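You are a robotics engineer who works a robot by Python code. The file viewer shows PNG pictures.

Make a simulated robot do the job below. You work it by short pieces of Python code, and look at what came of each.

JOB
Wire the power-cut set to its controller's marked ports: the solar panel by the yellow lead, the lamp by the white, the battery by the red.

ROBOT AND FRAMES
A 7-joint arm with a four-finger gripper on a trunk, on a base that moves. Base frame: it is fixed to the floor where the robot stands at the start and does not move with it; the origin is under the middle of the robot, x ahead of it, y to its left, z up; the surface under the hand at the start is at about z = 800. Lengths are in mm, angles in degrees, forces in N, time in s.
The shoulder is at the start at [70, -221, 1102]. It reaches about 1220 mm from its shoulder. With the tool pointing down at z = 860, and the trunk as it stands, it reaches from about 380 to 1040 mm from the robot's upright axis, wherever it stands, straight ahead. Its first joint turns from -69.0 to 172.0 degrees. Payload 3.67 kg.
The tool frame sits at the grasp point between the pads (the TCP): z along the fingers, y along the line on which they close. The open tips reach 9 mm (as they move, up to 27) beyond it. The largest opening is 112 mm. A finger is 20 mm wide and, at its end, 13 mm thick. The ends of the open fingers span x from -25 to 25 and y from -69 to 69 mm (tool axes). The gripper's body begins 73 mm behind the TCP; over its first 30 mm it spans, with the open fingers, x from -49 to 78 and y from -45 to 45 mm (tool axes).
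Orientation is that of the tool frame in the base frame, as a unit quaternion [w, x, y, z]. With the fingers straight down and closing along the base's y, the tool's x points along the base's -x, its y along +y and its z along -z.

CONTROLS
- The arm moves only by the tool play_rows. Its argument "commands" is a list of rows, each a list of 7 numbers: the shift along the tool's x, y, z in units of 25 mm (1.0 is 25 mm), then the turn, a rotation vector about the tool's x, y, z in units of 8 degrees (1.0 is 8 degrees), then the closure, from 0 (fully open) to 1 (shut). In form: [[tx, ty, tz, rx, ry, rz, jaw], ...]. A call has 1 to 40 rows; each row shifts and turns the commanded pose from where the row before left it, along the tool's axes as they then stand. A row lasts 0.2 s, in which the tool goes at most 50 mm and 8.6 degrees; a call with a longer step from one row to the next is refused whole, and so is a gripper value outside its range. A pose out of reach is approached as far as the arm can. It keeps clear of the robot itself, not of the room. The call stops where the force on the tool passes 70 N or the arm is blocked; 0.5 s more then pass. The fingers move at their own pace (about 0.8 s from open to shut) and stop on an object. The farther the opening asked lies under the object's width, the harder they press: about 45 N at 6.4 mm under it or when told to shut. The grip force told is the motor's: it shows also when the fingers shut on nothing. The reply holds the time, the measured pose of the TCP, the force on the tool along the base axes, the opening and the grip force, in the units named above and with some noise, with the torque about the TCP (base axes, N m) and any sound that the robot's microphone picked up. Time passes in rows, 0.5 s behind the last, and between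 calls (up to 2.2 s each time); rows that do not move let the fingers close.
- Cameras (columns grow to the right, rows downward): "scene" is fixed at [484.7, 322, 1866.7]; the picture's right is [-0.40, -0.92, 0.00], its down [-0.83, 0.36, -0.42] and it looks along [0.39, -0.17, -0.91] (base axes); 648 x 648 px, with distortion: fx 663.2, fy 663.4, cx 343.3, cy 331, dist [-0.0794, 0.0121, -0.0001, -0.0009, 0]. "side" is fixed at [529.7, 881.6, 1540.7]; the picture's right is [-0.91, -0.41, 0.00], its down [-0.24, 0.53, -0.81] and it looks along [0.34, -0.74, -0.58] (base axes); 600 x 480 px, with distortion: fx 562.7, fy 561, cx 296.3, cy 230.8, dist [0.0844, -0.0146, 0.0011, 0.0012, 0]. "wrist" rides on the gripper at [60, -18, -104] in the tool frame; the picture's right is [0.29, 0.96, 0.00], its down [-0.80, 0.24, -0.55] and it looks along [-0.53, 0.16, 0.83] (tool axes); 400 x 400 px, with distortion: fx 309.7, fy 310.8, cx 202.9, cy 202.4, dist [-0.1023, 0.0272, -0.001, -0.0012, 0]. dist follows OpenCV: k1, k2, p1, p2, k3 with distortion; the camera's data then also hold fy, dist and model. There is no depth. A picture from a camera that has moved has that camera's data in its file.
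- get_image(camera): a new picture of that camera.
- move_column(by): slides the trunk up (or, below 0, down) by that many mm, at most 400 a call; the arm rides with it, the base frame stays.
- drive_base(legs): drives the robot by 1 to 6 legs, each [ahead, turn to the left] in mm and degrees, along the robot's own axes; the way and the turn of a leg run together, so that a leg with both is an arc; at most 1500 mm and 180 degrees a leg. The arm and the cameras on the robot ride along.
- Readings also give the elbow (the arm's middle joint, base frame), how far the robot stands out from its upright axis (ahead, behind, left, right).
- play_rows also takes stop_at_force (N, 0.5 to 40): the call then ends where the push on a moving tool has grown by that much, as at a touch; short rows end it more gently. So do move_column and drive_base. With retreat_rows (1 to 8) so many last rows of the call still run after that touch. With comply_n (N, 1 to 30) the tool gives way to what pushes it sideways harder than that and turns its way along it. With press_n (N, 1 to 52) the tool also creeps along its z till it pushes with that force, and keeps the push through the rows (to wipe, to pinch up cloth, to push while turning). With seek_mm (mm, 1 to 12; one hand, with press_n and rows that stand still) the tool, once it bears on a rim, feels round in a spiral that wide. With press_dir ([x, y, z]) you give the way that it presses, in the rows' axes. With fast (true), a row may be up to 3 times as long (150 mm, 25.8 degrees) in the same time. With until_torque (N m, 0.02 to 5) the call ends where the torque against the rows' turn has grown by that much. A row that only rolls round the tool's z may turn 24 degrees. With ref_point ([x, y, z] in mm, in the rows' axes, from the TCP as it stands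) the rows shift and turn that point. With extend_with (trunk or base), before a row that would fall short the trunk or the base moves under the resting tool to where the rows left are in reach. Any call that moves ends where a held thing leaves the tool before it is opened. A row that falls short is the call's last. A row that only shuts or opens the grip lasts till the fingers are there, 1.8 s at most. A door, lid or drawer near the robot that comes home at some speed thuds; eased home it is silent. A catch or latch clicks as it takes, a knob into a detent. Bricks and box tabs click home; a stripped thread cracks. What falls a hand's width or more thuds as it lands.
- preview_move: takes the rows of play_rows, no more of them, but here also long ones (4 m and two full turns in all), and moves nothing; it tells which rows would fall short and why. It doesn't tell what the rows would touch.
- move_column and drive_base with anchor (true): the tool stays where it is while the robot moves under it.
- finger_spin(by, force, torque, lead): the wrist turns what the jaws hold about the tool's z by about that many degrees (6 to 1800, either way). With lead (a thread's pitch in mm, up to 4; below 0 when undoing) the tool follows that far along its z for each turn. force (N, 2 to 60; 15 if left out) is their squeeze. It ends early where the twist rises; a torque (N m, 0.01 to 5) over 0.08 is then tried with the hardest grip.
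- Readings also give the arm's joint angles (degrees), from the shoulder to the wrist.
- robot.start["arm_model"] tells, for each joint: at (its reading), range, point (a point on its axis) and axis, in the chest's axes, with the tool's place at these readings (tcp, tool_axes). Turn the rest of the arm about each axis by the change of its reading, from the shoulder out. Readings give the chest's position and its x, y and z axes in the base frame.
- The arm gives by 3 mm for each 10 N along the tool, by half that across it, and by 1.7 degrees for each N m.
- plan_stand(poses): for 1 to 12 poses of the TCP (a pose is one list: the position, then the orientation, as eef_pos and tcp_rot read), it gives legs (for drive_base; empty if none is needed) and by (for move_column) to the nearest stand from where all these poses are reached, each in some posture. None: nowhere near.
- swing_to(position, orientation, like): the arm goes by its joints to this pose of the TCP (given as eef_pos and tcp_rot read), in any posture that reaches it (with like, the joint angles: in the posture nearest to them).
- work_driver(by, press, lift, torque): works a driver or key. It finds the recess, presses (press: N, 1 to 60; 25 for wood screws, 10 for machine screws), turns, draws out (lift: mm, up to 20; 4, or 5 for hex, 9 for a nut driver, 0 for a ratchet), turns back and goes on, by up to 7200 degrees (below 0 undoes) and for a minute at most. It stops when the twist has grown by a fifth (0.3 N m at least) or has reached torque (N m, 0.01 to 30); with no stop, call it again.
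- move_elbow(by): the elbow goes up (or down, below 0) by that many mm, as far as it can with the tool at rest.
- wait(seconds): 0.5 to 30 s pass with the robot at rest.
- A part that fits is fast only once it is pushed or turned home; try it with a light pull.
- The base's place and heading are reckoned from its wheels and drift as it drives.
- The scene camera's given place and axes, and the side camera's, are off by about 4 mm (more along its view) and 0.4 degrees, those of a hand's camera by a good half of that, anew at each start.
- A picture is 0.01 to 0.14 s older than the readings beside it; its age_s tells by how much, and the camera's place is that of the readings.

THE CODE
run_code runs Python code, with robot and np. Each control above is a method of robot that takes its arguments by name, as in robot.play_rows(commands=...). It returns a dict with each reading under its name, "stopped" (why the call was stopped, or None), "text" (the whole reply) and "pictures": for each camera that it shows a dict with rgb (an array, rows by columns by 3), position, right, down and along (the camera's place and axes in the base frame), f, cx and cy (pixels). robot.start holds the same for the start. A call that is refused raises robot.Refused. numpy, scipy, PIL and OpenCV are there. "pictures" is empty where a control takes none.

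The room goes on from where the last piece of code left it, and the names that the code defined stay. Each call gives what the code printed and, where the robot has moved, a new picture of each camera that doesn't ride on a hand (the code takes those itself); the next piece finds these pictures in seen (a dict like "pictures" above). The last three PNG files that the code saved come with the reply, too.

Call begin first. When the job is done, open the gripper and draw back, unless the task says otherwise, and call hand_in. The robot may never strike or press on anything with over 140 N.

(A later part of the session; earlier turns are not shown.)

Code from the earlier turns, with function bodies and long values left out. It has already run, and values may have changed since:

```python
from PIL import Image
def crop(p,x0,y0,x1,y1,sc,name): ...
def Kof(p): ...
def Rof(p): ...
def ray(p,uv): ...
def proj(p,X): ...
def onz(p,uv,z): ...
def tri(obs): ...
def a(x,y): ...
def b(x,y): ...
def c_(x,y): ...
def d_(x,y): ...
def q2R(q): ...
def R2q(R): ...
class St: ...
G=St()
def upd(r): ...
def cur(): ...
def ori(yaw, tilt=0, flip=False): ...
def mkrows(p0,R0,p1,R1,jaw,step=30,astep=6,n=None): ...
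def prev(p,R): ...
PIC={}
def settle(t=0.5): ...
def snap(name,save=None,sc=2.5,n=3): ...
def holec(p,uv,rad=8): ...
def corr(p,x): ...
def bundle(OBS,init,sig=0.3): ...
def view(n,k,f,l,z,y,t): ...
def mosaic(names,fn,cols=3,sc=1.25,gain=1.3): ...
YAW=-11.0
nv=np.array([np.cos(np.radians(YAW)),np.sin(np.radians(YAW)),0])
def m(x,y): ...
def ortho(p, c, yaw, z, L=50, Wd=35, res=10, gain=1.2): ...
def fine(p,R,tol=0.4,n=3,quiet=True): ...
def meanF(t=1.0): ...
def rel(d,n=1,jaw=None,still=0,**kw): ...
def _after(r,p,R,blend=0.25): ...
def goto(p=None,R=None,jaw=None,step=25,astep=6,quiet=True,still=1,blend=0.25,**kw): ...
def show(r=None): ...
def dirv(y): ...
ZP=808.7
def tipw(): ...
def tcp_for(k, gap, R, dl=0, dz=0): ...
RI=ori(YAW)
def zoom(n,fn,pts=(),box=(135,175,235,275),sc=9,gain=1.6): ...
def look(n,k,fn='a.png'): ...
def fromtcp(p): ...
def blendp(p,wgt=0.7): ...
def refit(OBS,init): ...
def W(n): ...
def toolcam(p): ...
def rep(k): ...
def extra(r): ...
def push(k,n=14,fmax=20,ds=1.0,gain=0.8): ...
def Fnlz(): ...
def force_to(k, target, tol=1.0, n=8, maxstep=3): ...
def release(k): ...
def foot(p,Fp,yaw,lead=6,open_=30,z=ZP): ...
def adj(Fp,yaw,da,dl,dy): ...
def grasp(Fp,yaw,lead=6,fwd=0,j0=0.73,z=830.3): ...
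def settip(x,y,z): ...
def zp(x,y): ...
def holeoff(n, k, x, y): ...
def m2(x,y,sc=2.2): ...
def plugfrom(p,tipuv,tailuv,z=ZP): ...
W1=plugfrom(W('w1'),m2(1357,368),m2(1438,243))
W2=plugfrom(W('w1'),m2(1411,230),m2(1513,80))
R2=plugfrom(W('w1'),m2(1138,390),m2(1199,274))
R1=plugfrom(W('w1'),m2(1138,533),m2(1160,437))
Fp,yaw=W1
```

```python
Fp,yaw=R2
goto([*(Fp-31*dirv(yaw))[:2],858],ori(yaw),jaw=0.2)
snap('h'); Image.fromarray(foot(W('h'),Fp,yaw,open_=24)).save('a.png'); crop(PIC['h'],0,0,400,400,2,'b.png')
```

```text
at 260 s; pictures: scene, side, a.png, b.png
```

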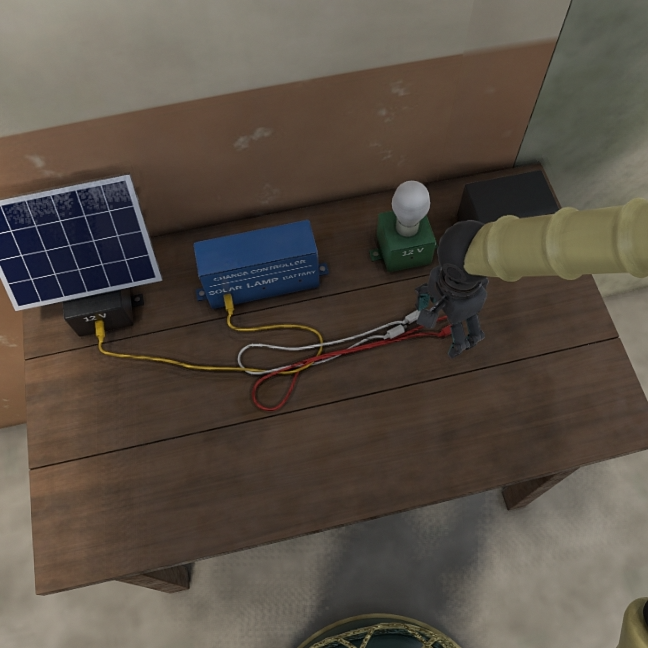

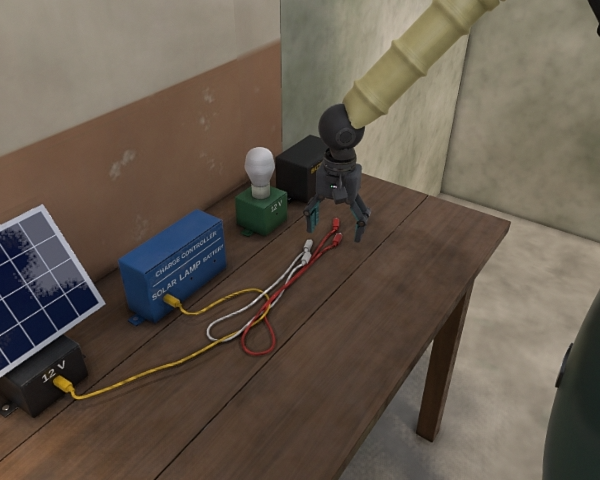

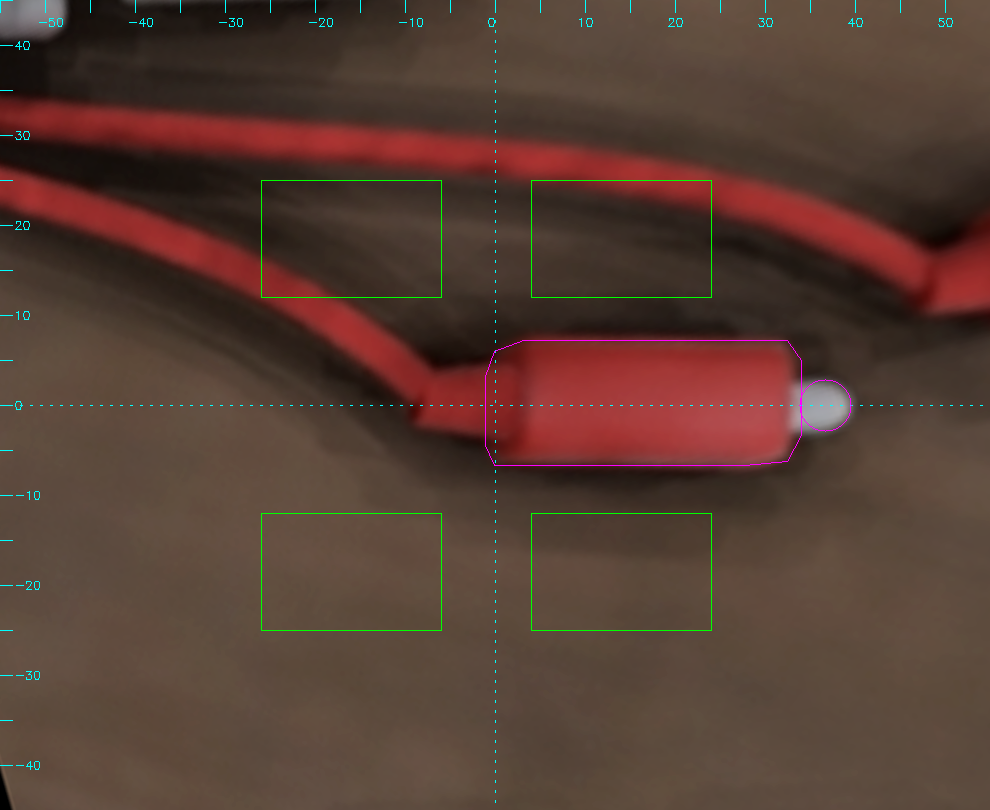

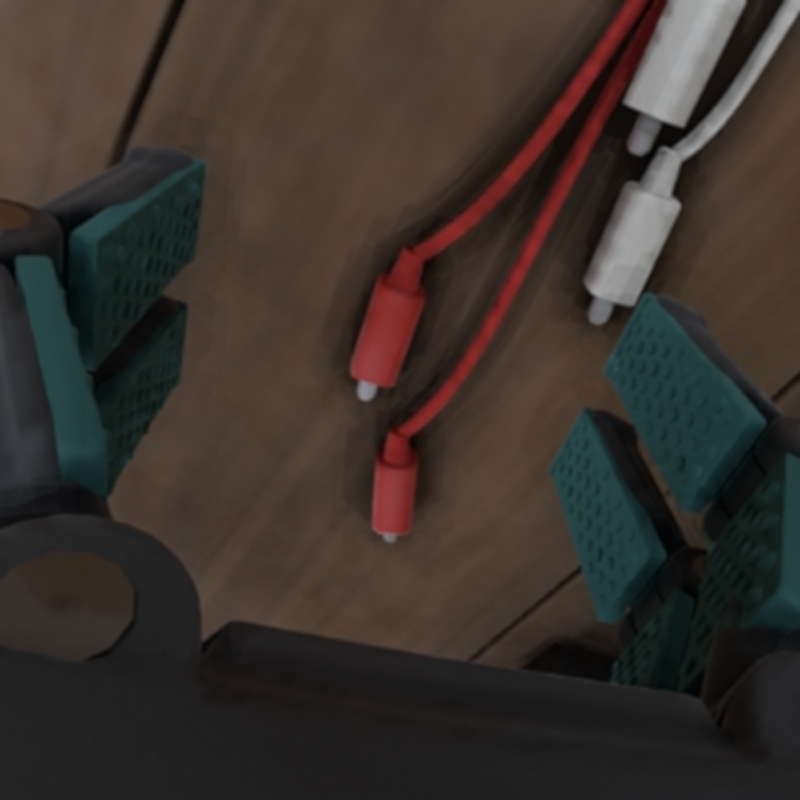

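```python
def relocate(Fp,yaw,F2,yaw2,lead=-1,j0=0.81,z=833.5,lift=14,j1=0.7):
    R=ori(yaw); g=np.r_[(Fp-(25+lead)*dirv(yaw))[:2],z]
    goto(g+[0,0,20],R,jaw=j0,still=4)
    r=goto(g,R,step=3,stop_at_force=3); snap('pre'); show()
    goto(jaw=0.95,still=4,blend=0); show()
    goto(G.cp+[0,0,lift],step=4); snap('lift'); show()
    g2=np.r_[(np.array(F2)-(25+lead)*dirv(yaw2))[:2],z+0.5]
    goto(g2+[0,0,lift],ori(yaw2),step=8,astep=3,stop_at_force=3)
    goto(g2,step=2.5,stop_at_force=3); show()
    goto(jaw=0.85,still=2); goto(jaw=j1,still=2); goto(G.cp+[0,0,28],step=7); goto(jaw=0.3,still=2); snap('put')
    mosaic(['pre','lift','put'],'a.png',3,1.5,1.3)
relocate(R2[0],R2[1],[732,-25,ZP],-100)
```

```text
t 264.1 pos [854.4, -49.2, 834.2] F [0.5, 0.2, 0.4] T [0.01, -0.01, 0.0] w 21.7 gf 0.0
    ['mean force: [-0.17, 0.21, 0.31]']
t 265.5 pos [854.5, -49.6, 833.9] F [-0.4, 0.4, -0.7] T [0.04, 0.0, -0.02] w 12.8 gf 29.9
    ['mean force: [0.15, 0.11, 0.18]']
t 267.2 pos [854.7, -48.4, 848.6] F [0.3, -0.3, 0.0] T [0.01, -0.02, 0.0] w 12.8 gf 30.3
    ['mean force: [0.25, 0.08, -0.08]']
t 274.4 pos [734.8, -1.1, 835.2] F [-0.2, 0.1, -0.3] T [-0.04, 0.02, -0.01] w 12.8 gf 29.7
at 279 s; pictures: scene, side, a.png
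```

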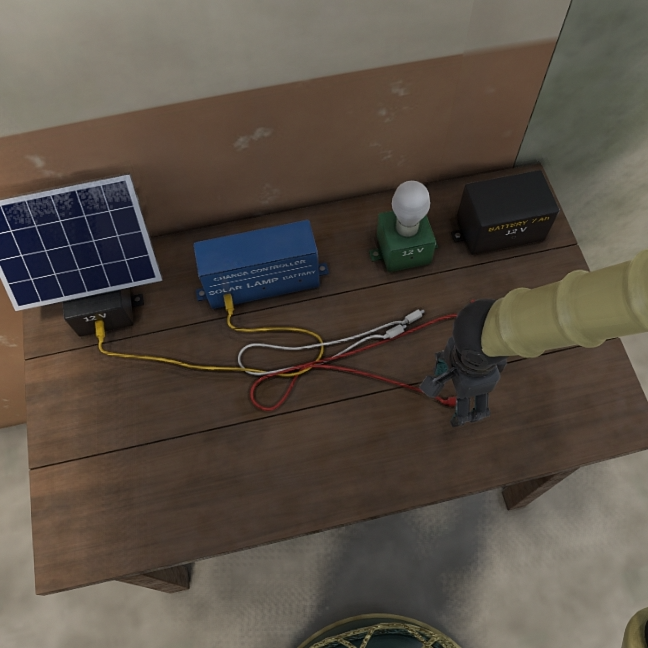

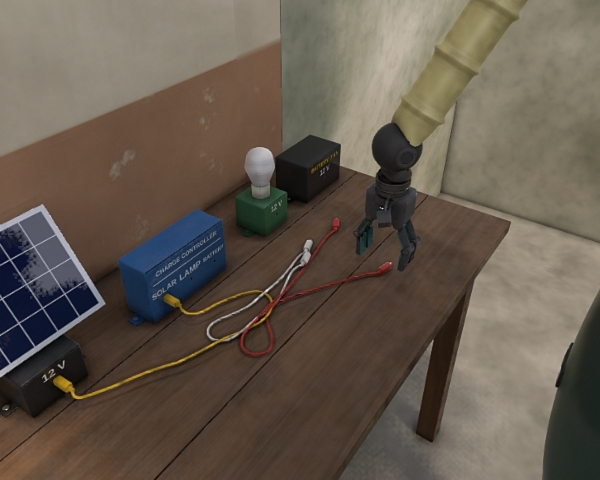

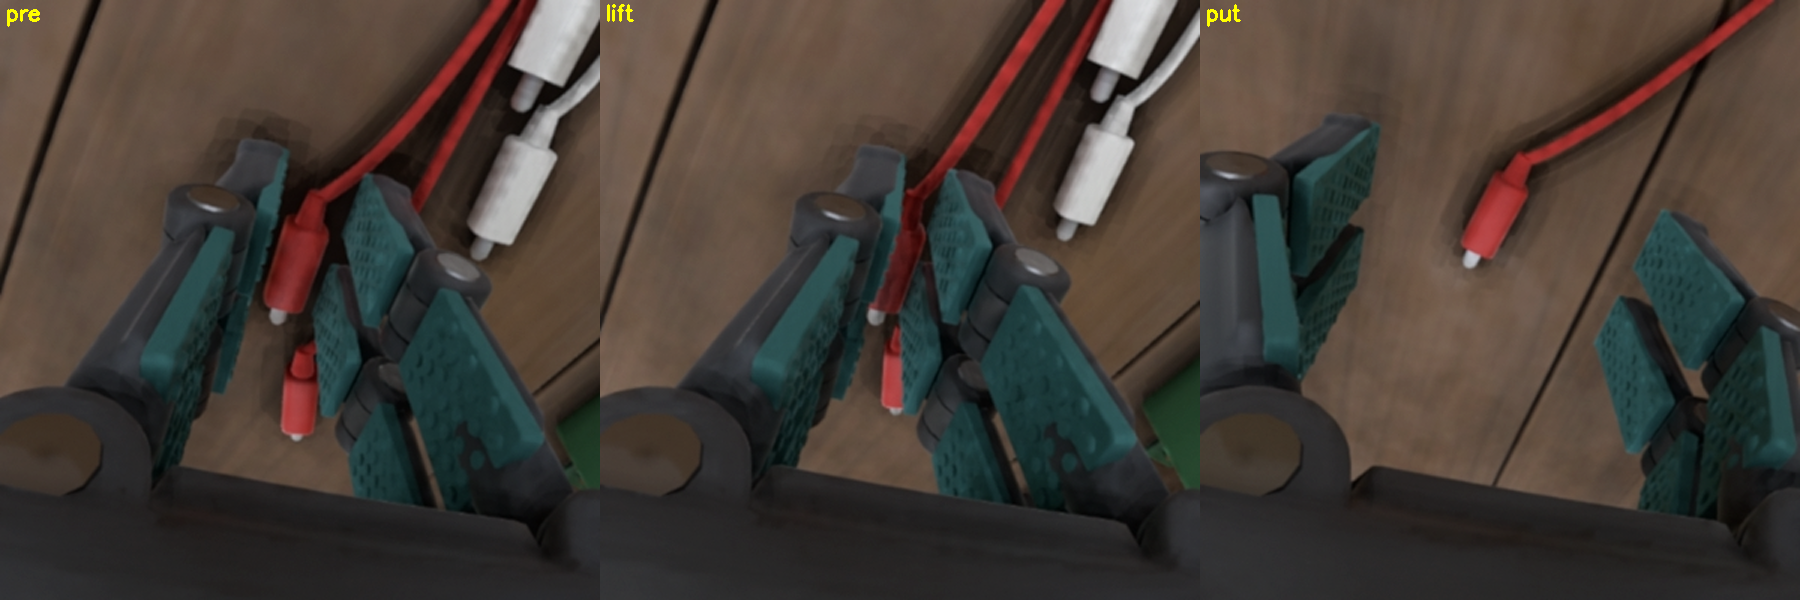

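```python
Fp,yaw=R1
goto([*(Fp-31*dirv(yaw))[:2],862],ori(yaw),jaw=0.3)
snap('h'); Image.fromarray(foot(W('h'),Fp,yaw,lead=0,open_=34)).save('a.png'); crop(PIC['h'],0,0,400,400,2,'b.png')
```

```text
at 282 s; pictures: scene, side, a.png, b.png
```

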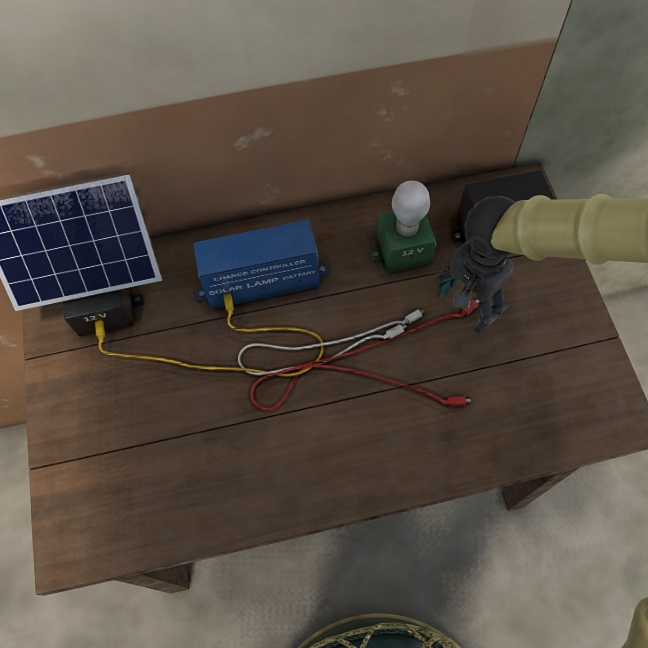

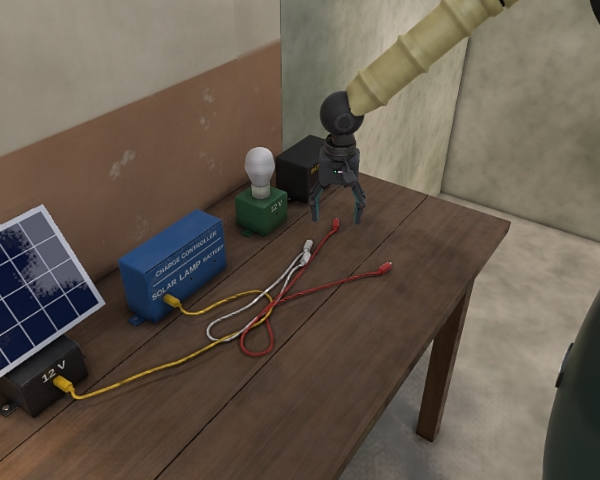

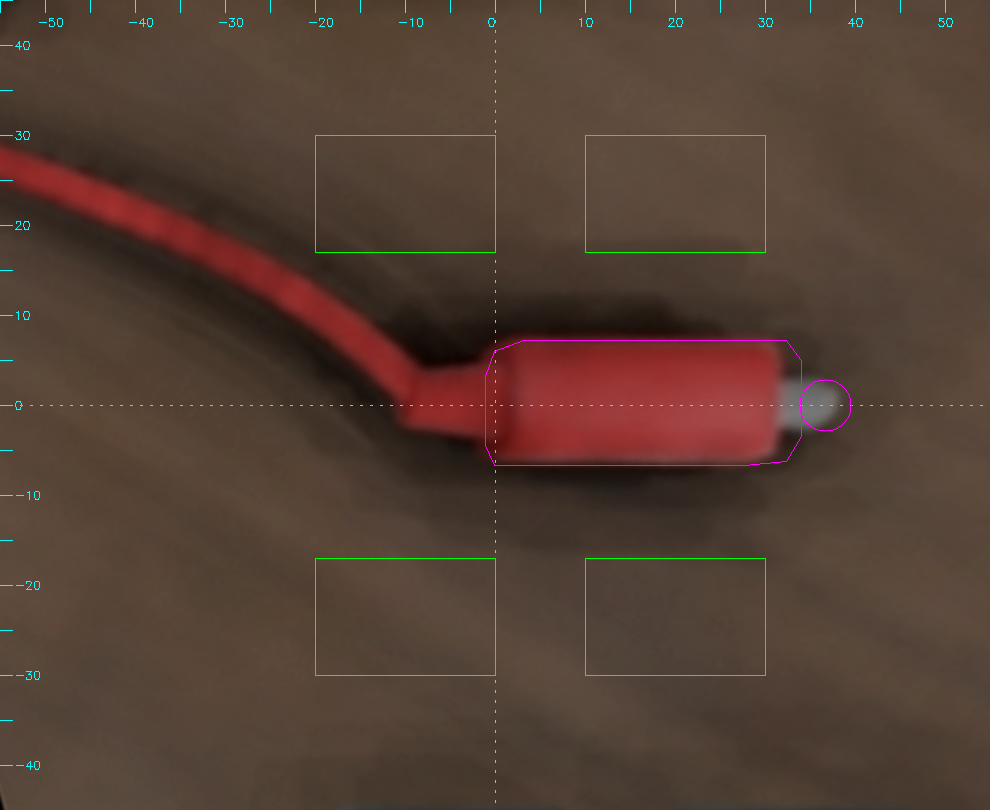

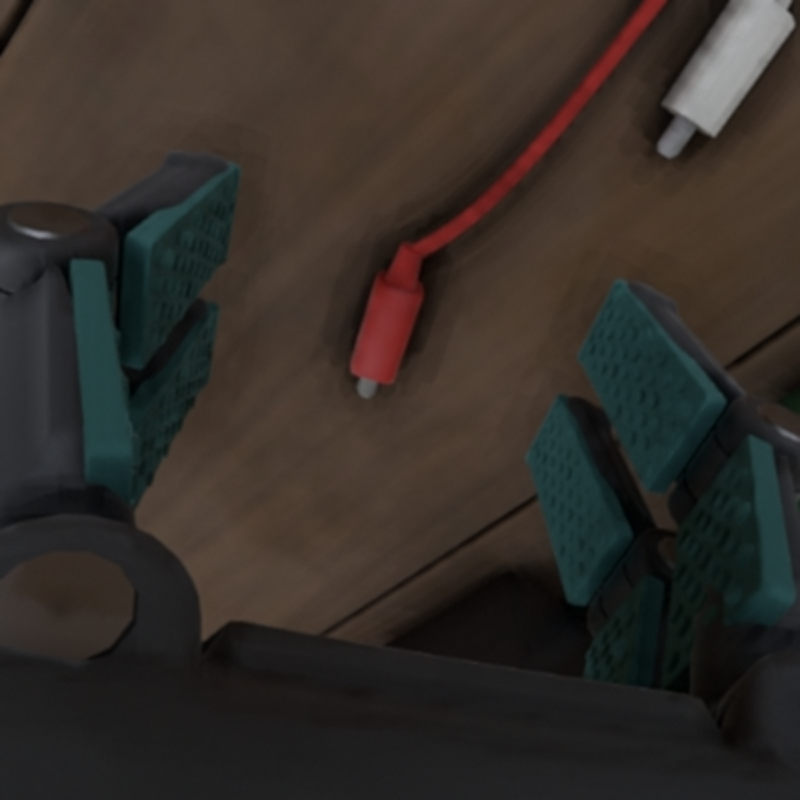

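```python
Fp,yaw=adj(Fp,yaw,-1.5,0,0)
relocate(Fp,yaw,[780,-108,ZP],-88,lead=0,j0=0.7,z=831.5)
Fp,yaw=W2
goto([*(Fp-31*dirv(yaw))[:2],865],ori(yaw),jaw=0.1)
snap('h'); Image.fromarray(foot(W('h'),Fp,yaw,open_=24)).save('b.png'); crop(PIC['h'],0,0,400,400,2,'c.png')
```

```text
t 285.4 pos [875.5, -100.7, 831.0] F [0.3, -0.5, -1.0] T [0.03, -0.01, 0.03] w 33.0 gf 0.1
    ['mean force: [-0.05, -0.23, 0.37]']
t 287.0 pos [875.2, -100.3, 831.4] F [-0.2, 0.0, -0.8] T [0.0, 0.0, 0.0] w 13.1 gf 33.1
    ['mean force: [0.16, 0.15, 0.16]']
t 288.6 pos [875.1, -101.3, 844.1] F [0.4, 1.0, -0.4] T [-0.01, -0.02, 0.02] w 13.1 gf 34.0
    ['mean force: [0.4, 0.12, -0.22]']
t 294.5 pos [780.6, -82.5, 832.9] F [-0.5, -0.5, 0.2] T [0.03, 0.01, 0.04] w 13.1 gf 33.3
at 302 s; pictures: scene, side, a.png, b.png, c.png
```

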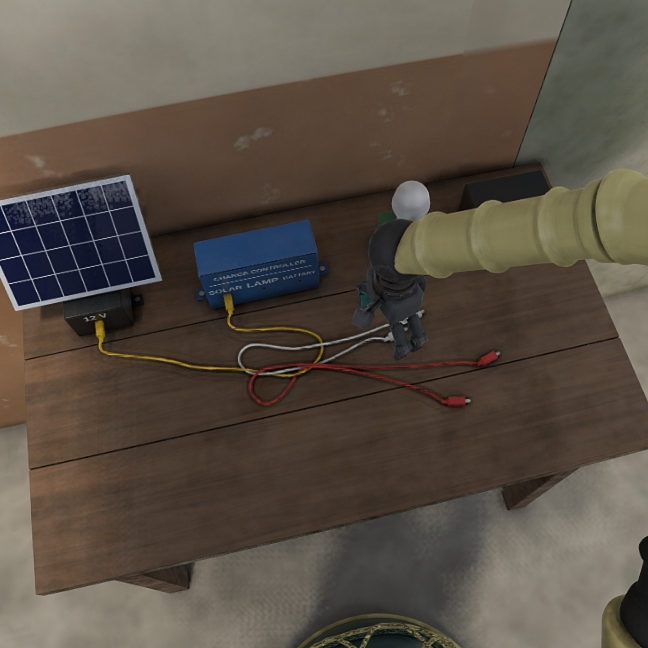

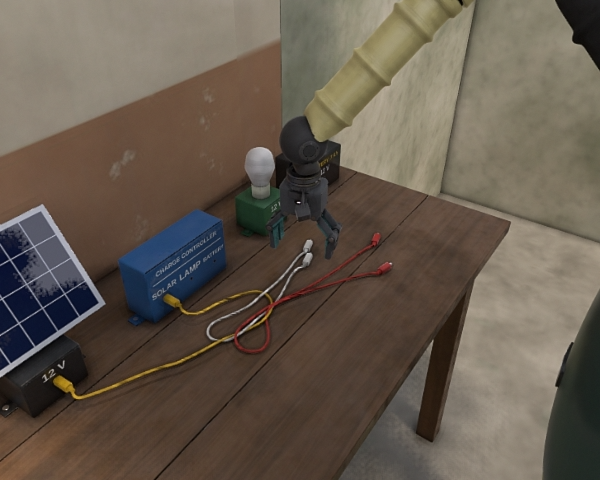

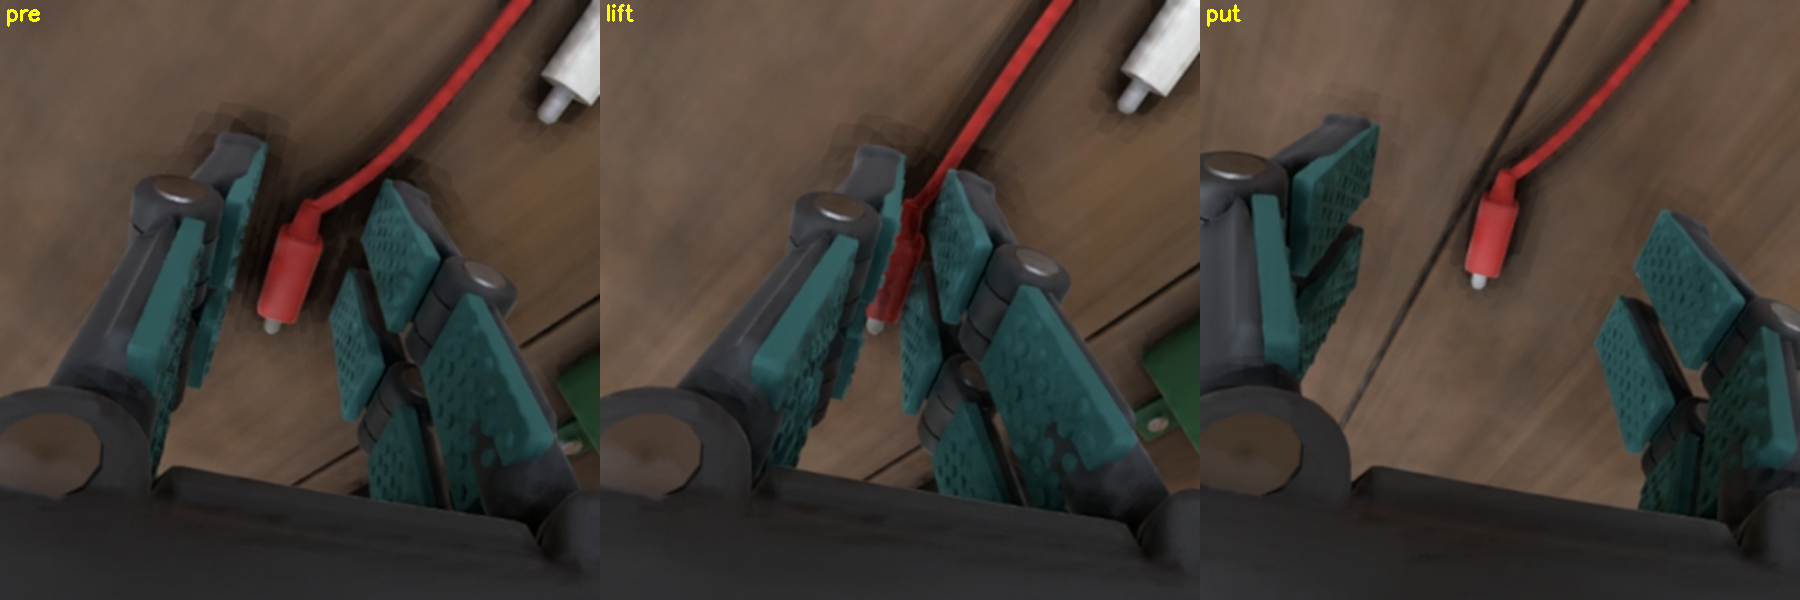

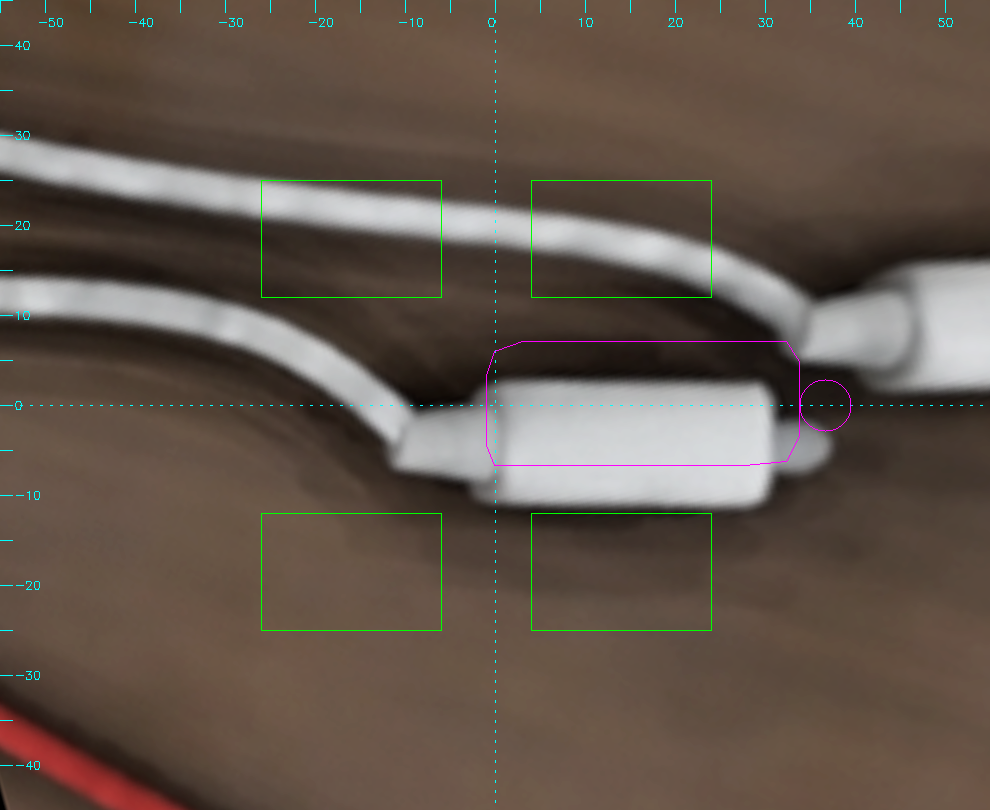

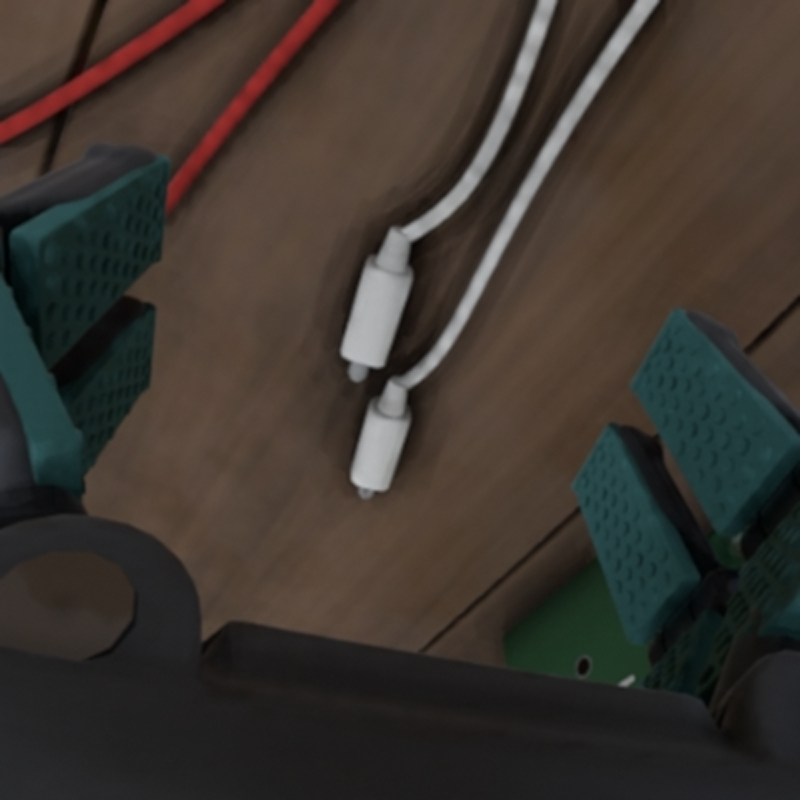

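```python
W1=plugfrom(W('h'),m2(365,492,2),m2(397,383,2))
Fp,yaw=W1
goto([*(Fp-10*dirv(yaw))[:2],862],ori(yaw),jaw=0.3)
snap('h'); Image.fromarray(foot(W('h'),Fp,yaw,lead=-25,open_=26)).save('b.png'); crop(PIC['h'],0,0,400,400,2,'c.png')
```

```text
len 45.053177520862 yaw -82.46403934597747 tip [906.75 -31.25 808.7 ]
at 304 s; pictures: scene, side, b.png, c.png
```

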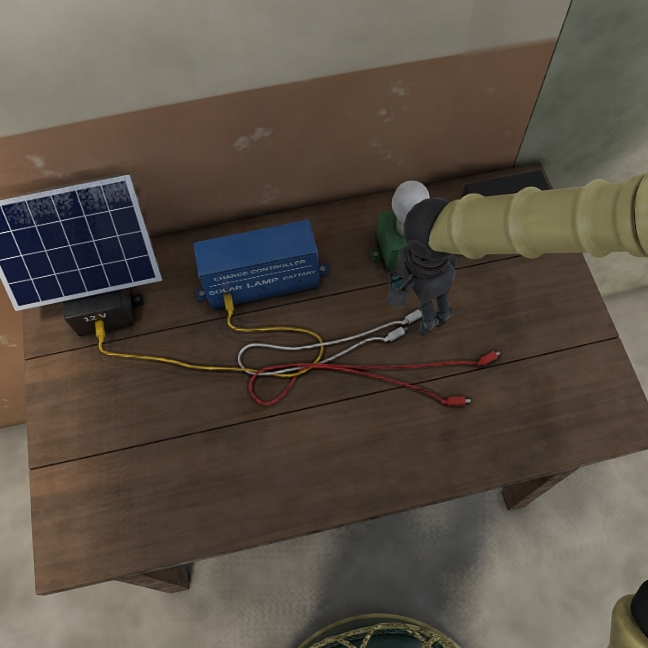

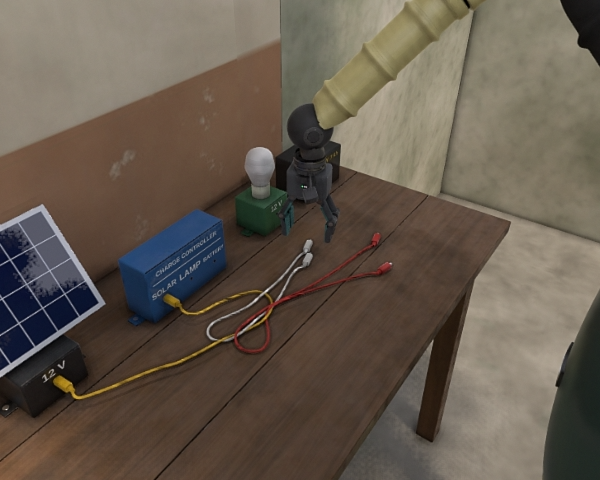

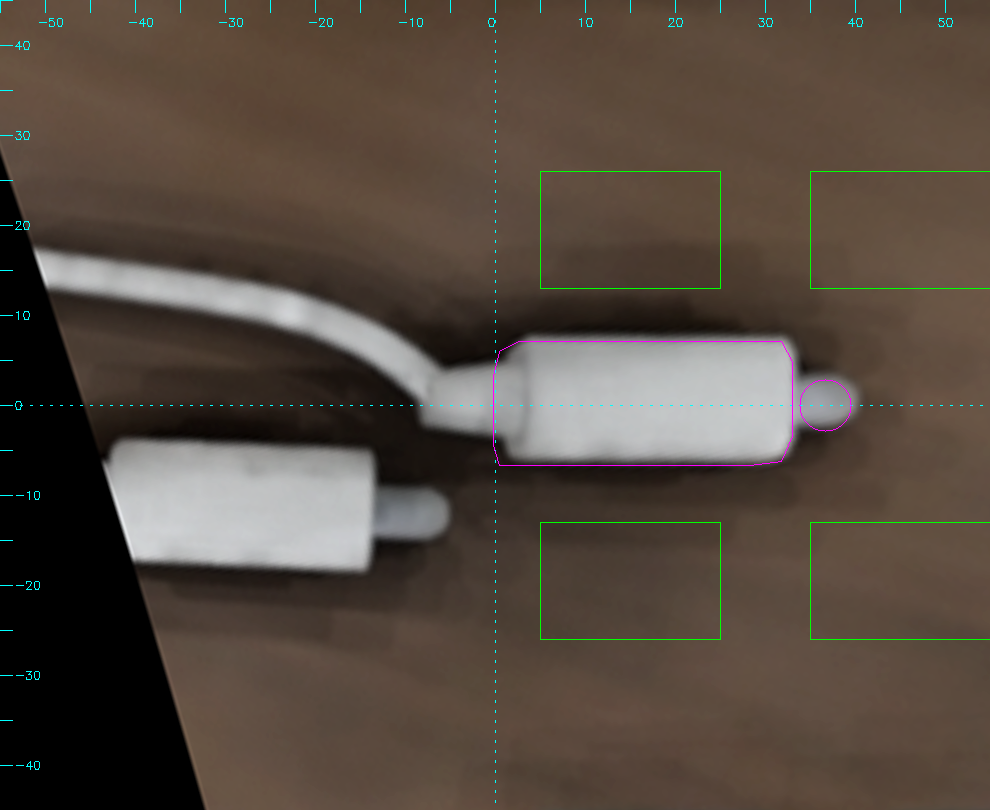

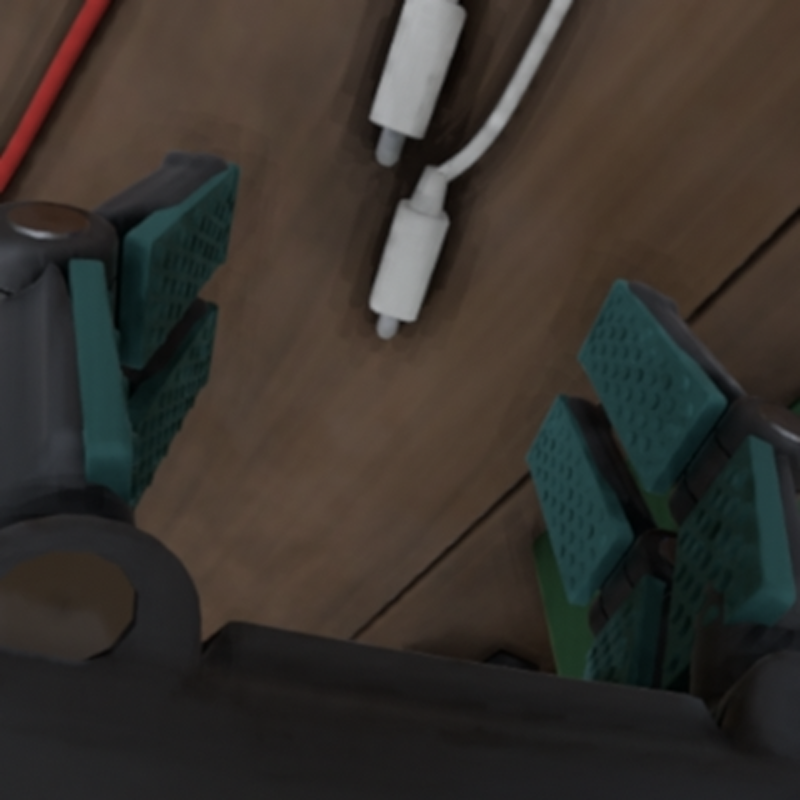

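```python
def relocate(Fp,yaw,F2,yaw2,lead=-1,j0=0.81,z=833.5,lift=14,j1=0.7,j2=0.5):
    R=ori(yaw); g=np.r_[(Fp-(25+lead)*dirv(yaw))[:2],z]
    goto(g+[0,0,20],R,jaw=j0,still=4)
    r=goto(g,R,step=3,stop_at_force=3); snap('pre'); show()
    goto(jaw=0.95,still=4,blend=0); show()
    goto(G.cp+[0,0,lift],step=4); snap('lift'); show()
    g2=np.r_[(np.array(F2)-(25+lead)*dirv(yaw2))[:2],z+0.5]
    goto(g2+[0,0,lift],ori(yaw2),step=8,astep=3,stop_at_force=3)
    goto(g2,step=2.5,stop_at_force=3); show()
    goto(jaw=0.85,still=2); goto(jaw=j1,still=2); goto(G.cp+[0,0,28],step=7); goto(jaw=j2,still=2); snap('put')
    mosaic(['pre','lift','put'],'a.png',3,1.5,1.3)
relocate(Fp,yaw,[955,10,ZP],-74,lead=-25,j0=0.75,z=831.5)
Fp,yaw=np.array([955,10,ZP]),-74
goto([*(Fp-31*dirv(yaw))[:2],860],ori(yaw),jaw=0.45)
snap('h'); Image.fromarray(foot(W('h'),Fp,yaw,open_=30)).save('b.png'); crop(PIC['h'],0,0,400,400,2,'c.png')
```

```text
t 307.5 pos [905.3, -24.4, 831.0] F [0.6, -0.4, -0.6] T [0.0, -0.02, 0.0] w 27.7 gf 0.0
    ['mean force: [0.03, 0.15, -0.02]']
t 308.9 pos [905.0, -24.5, 830.8] F [-1.1, -0.1, 0.0] T [-0.01, -0.01, 0.0] w 13.2 gf 30.5
    ['mean force: [0.14, 0.01, 0.17]']
t 310.5 pos [904.6, -24.7, 845.8] F [0.4, -1.0, 0.7] T [-0.04, 0.0, 0.02] w 13.2 gf 30.6
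    ['mean force: [0.21, -0.08, 0.14]']
t 315.3 pos [956.4, 10.7, 832.4] F [-0.3, 0.2, -0.1] T [-0.01, -0.01, 0.01] w 13.2 gf 30.2
at 322 s; pictures: scene, side, a.png, b.png, c.png
```

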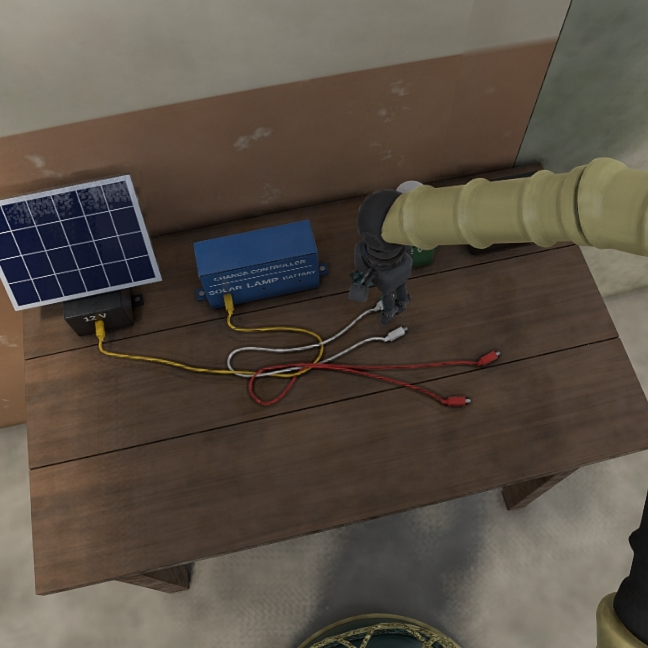

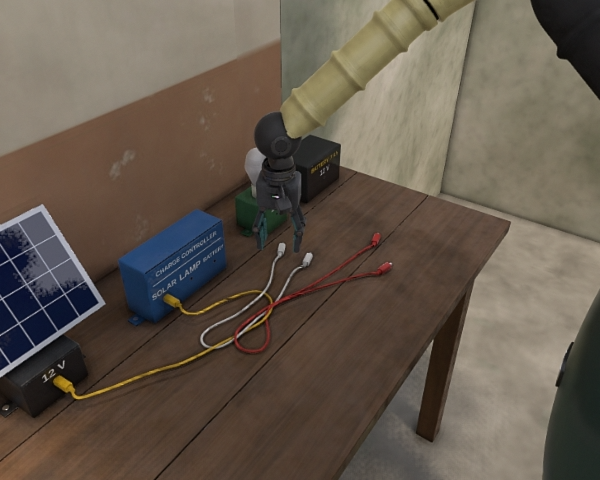

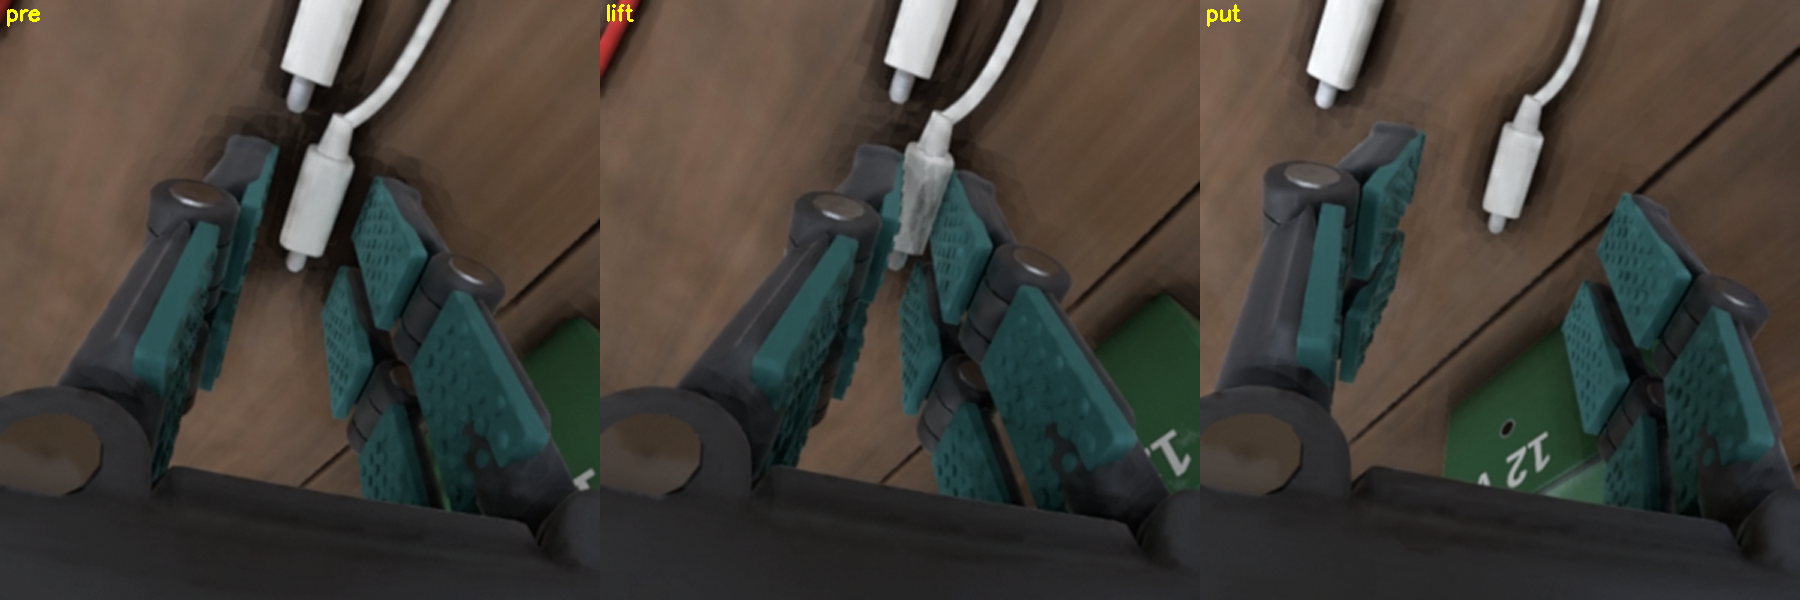

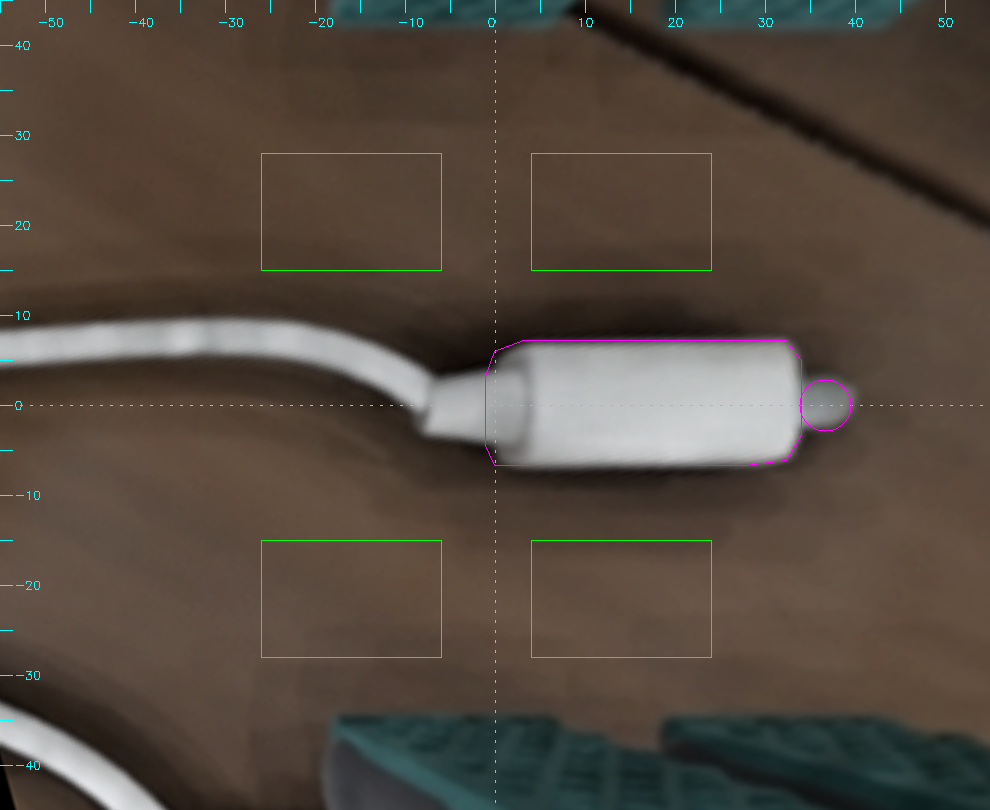

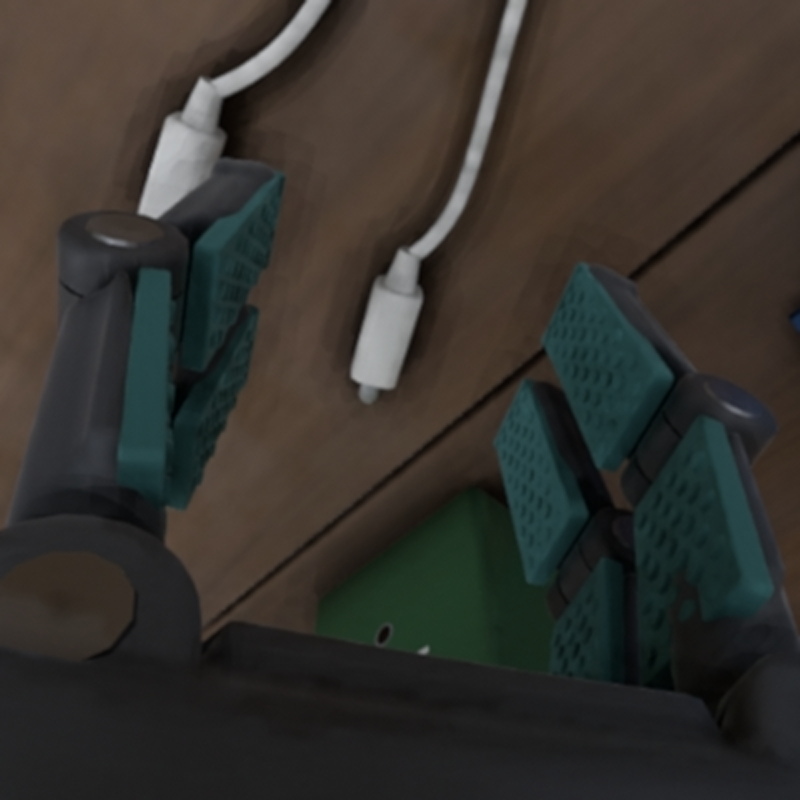

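```python
grasp(Fp,yaw,lead=6)
goto([962,110,862],ori(-35),step=8,astep=4,stop_at_force=3,quiet=False)
```

```text
t 324.8 pos [947.2, 39.7, 831.0] F [-0.1, 0.5, -0.1] T [0.0, -0.01, -0.01] w 30.2 gf 0.0
    ['mean force: [-0.03, -0.01, -0.13]']
t 328.5 pos [947.6, 39.5, 831.1] F [-0.4, -0.9, 0.2] T [0.01, 0.0, -0.02] w 13.2 gf 45.4
    ['mean force: [-0.38, 0.01, -0.13]']
F in tool [-30.51  -0.57  22.24]
t 329.9 pos [947.3, 39.4, 842.0] F [0.3, 0.4, -0.2] T [0.01, -0.01, 0.0] w 13.2 gf 44.6
    ['mean force: [0.2, 0.17, -0.17]']
t 333.5 pos [962.8, 109.0, 863.7] F [-0.3, -1.2, -0.6] T [0.01, -0.01, 0.05] w 13.2 gf 45.0
    err [ 0.8 -1.   1.7] [-0.14 -0.07 -0.02]
at 334 s; pictures: scene, side, a.png, b.png
```

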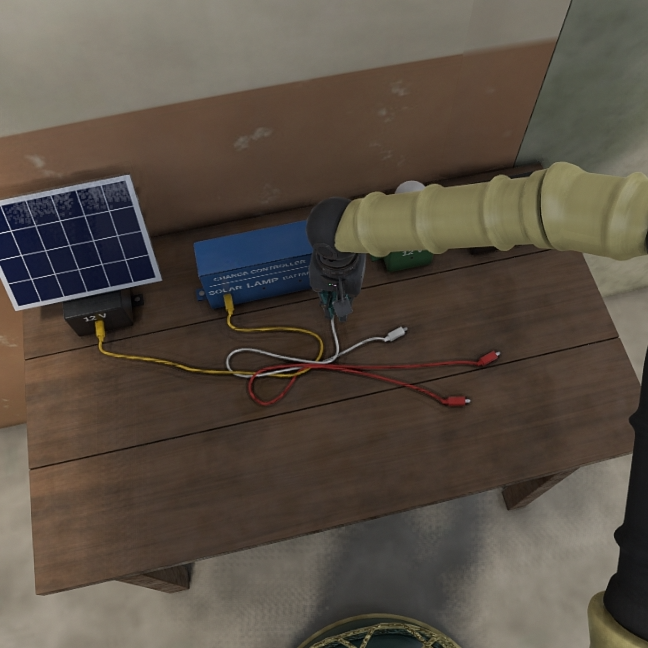

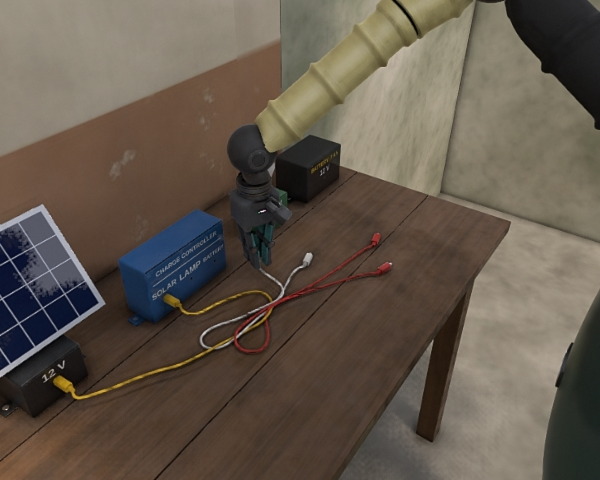

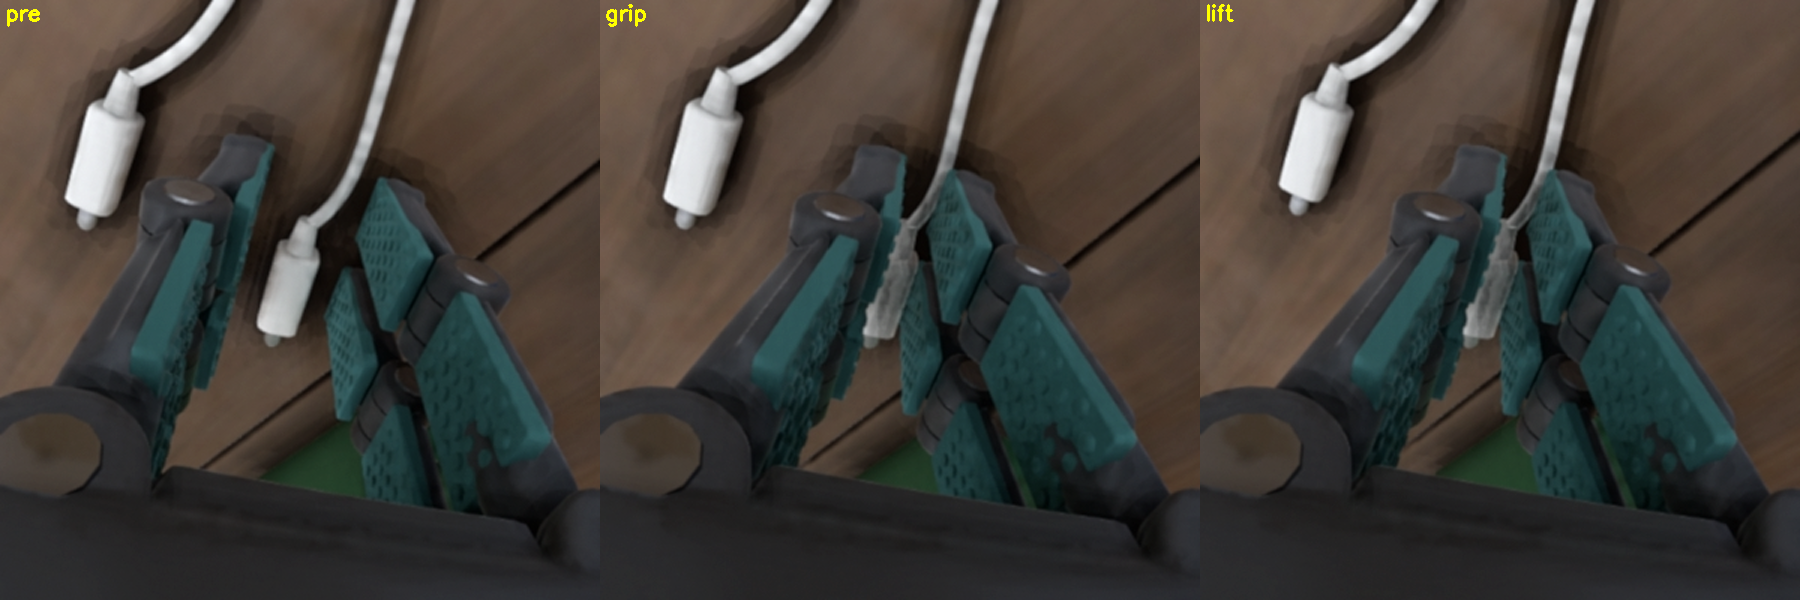

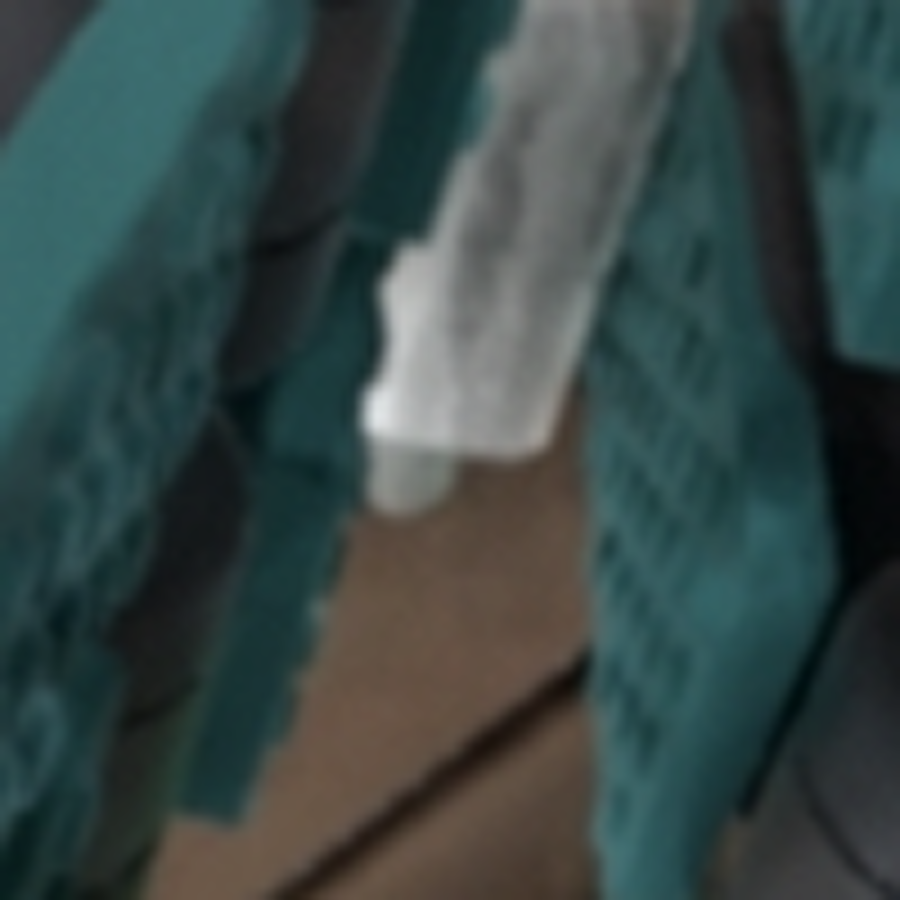

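```python
settip(406,472,23.2)
goto(tcp_for('cL',25,RI,dz=0.5),RI,step=8,astep=4,stop_at_force=3)
goto(tcp_for('cL',9,RI,dz=0.5),RI,step=4,stop_at_force=3)
look('i','cL'); crop(PIC['i'],0,0,400,400,2,'b.png')
```

```text
Ft [-31.8    0.85  23.2 ]
tip rel port n,l,z [-9.07 -0.92 -0.19]
at 342 s; pictures: scene, side, a.png, b.png
```

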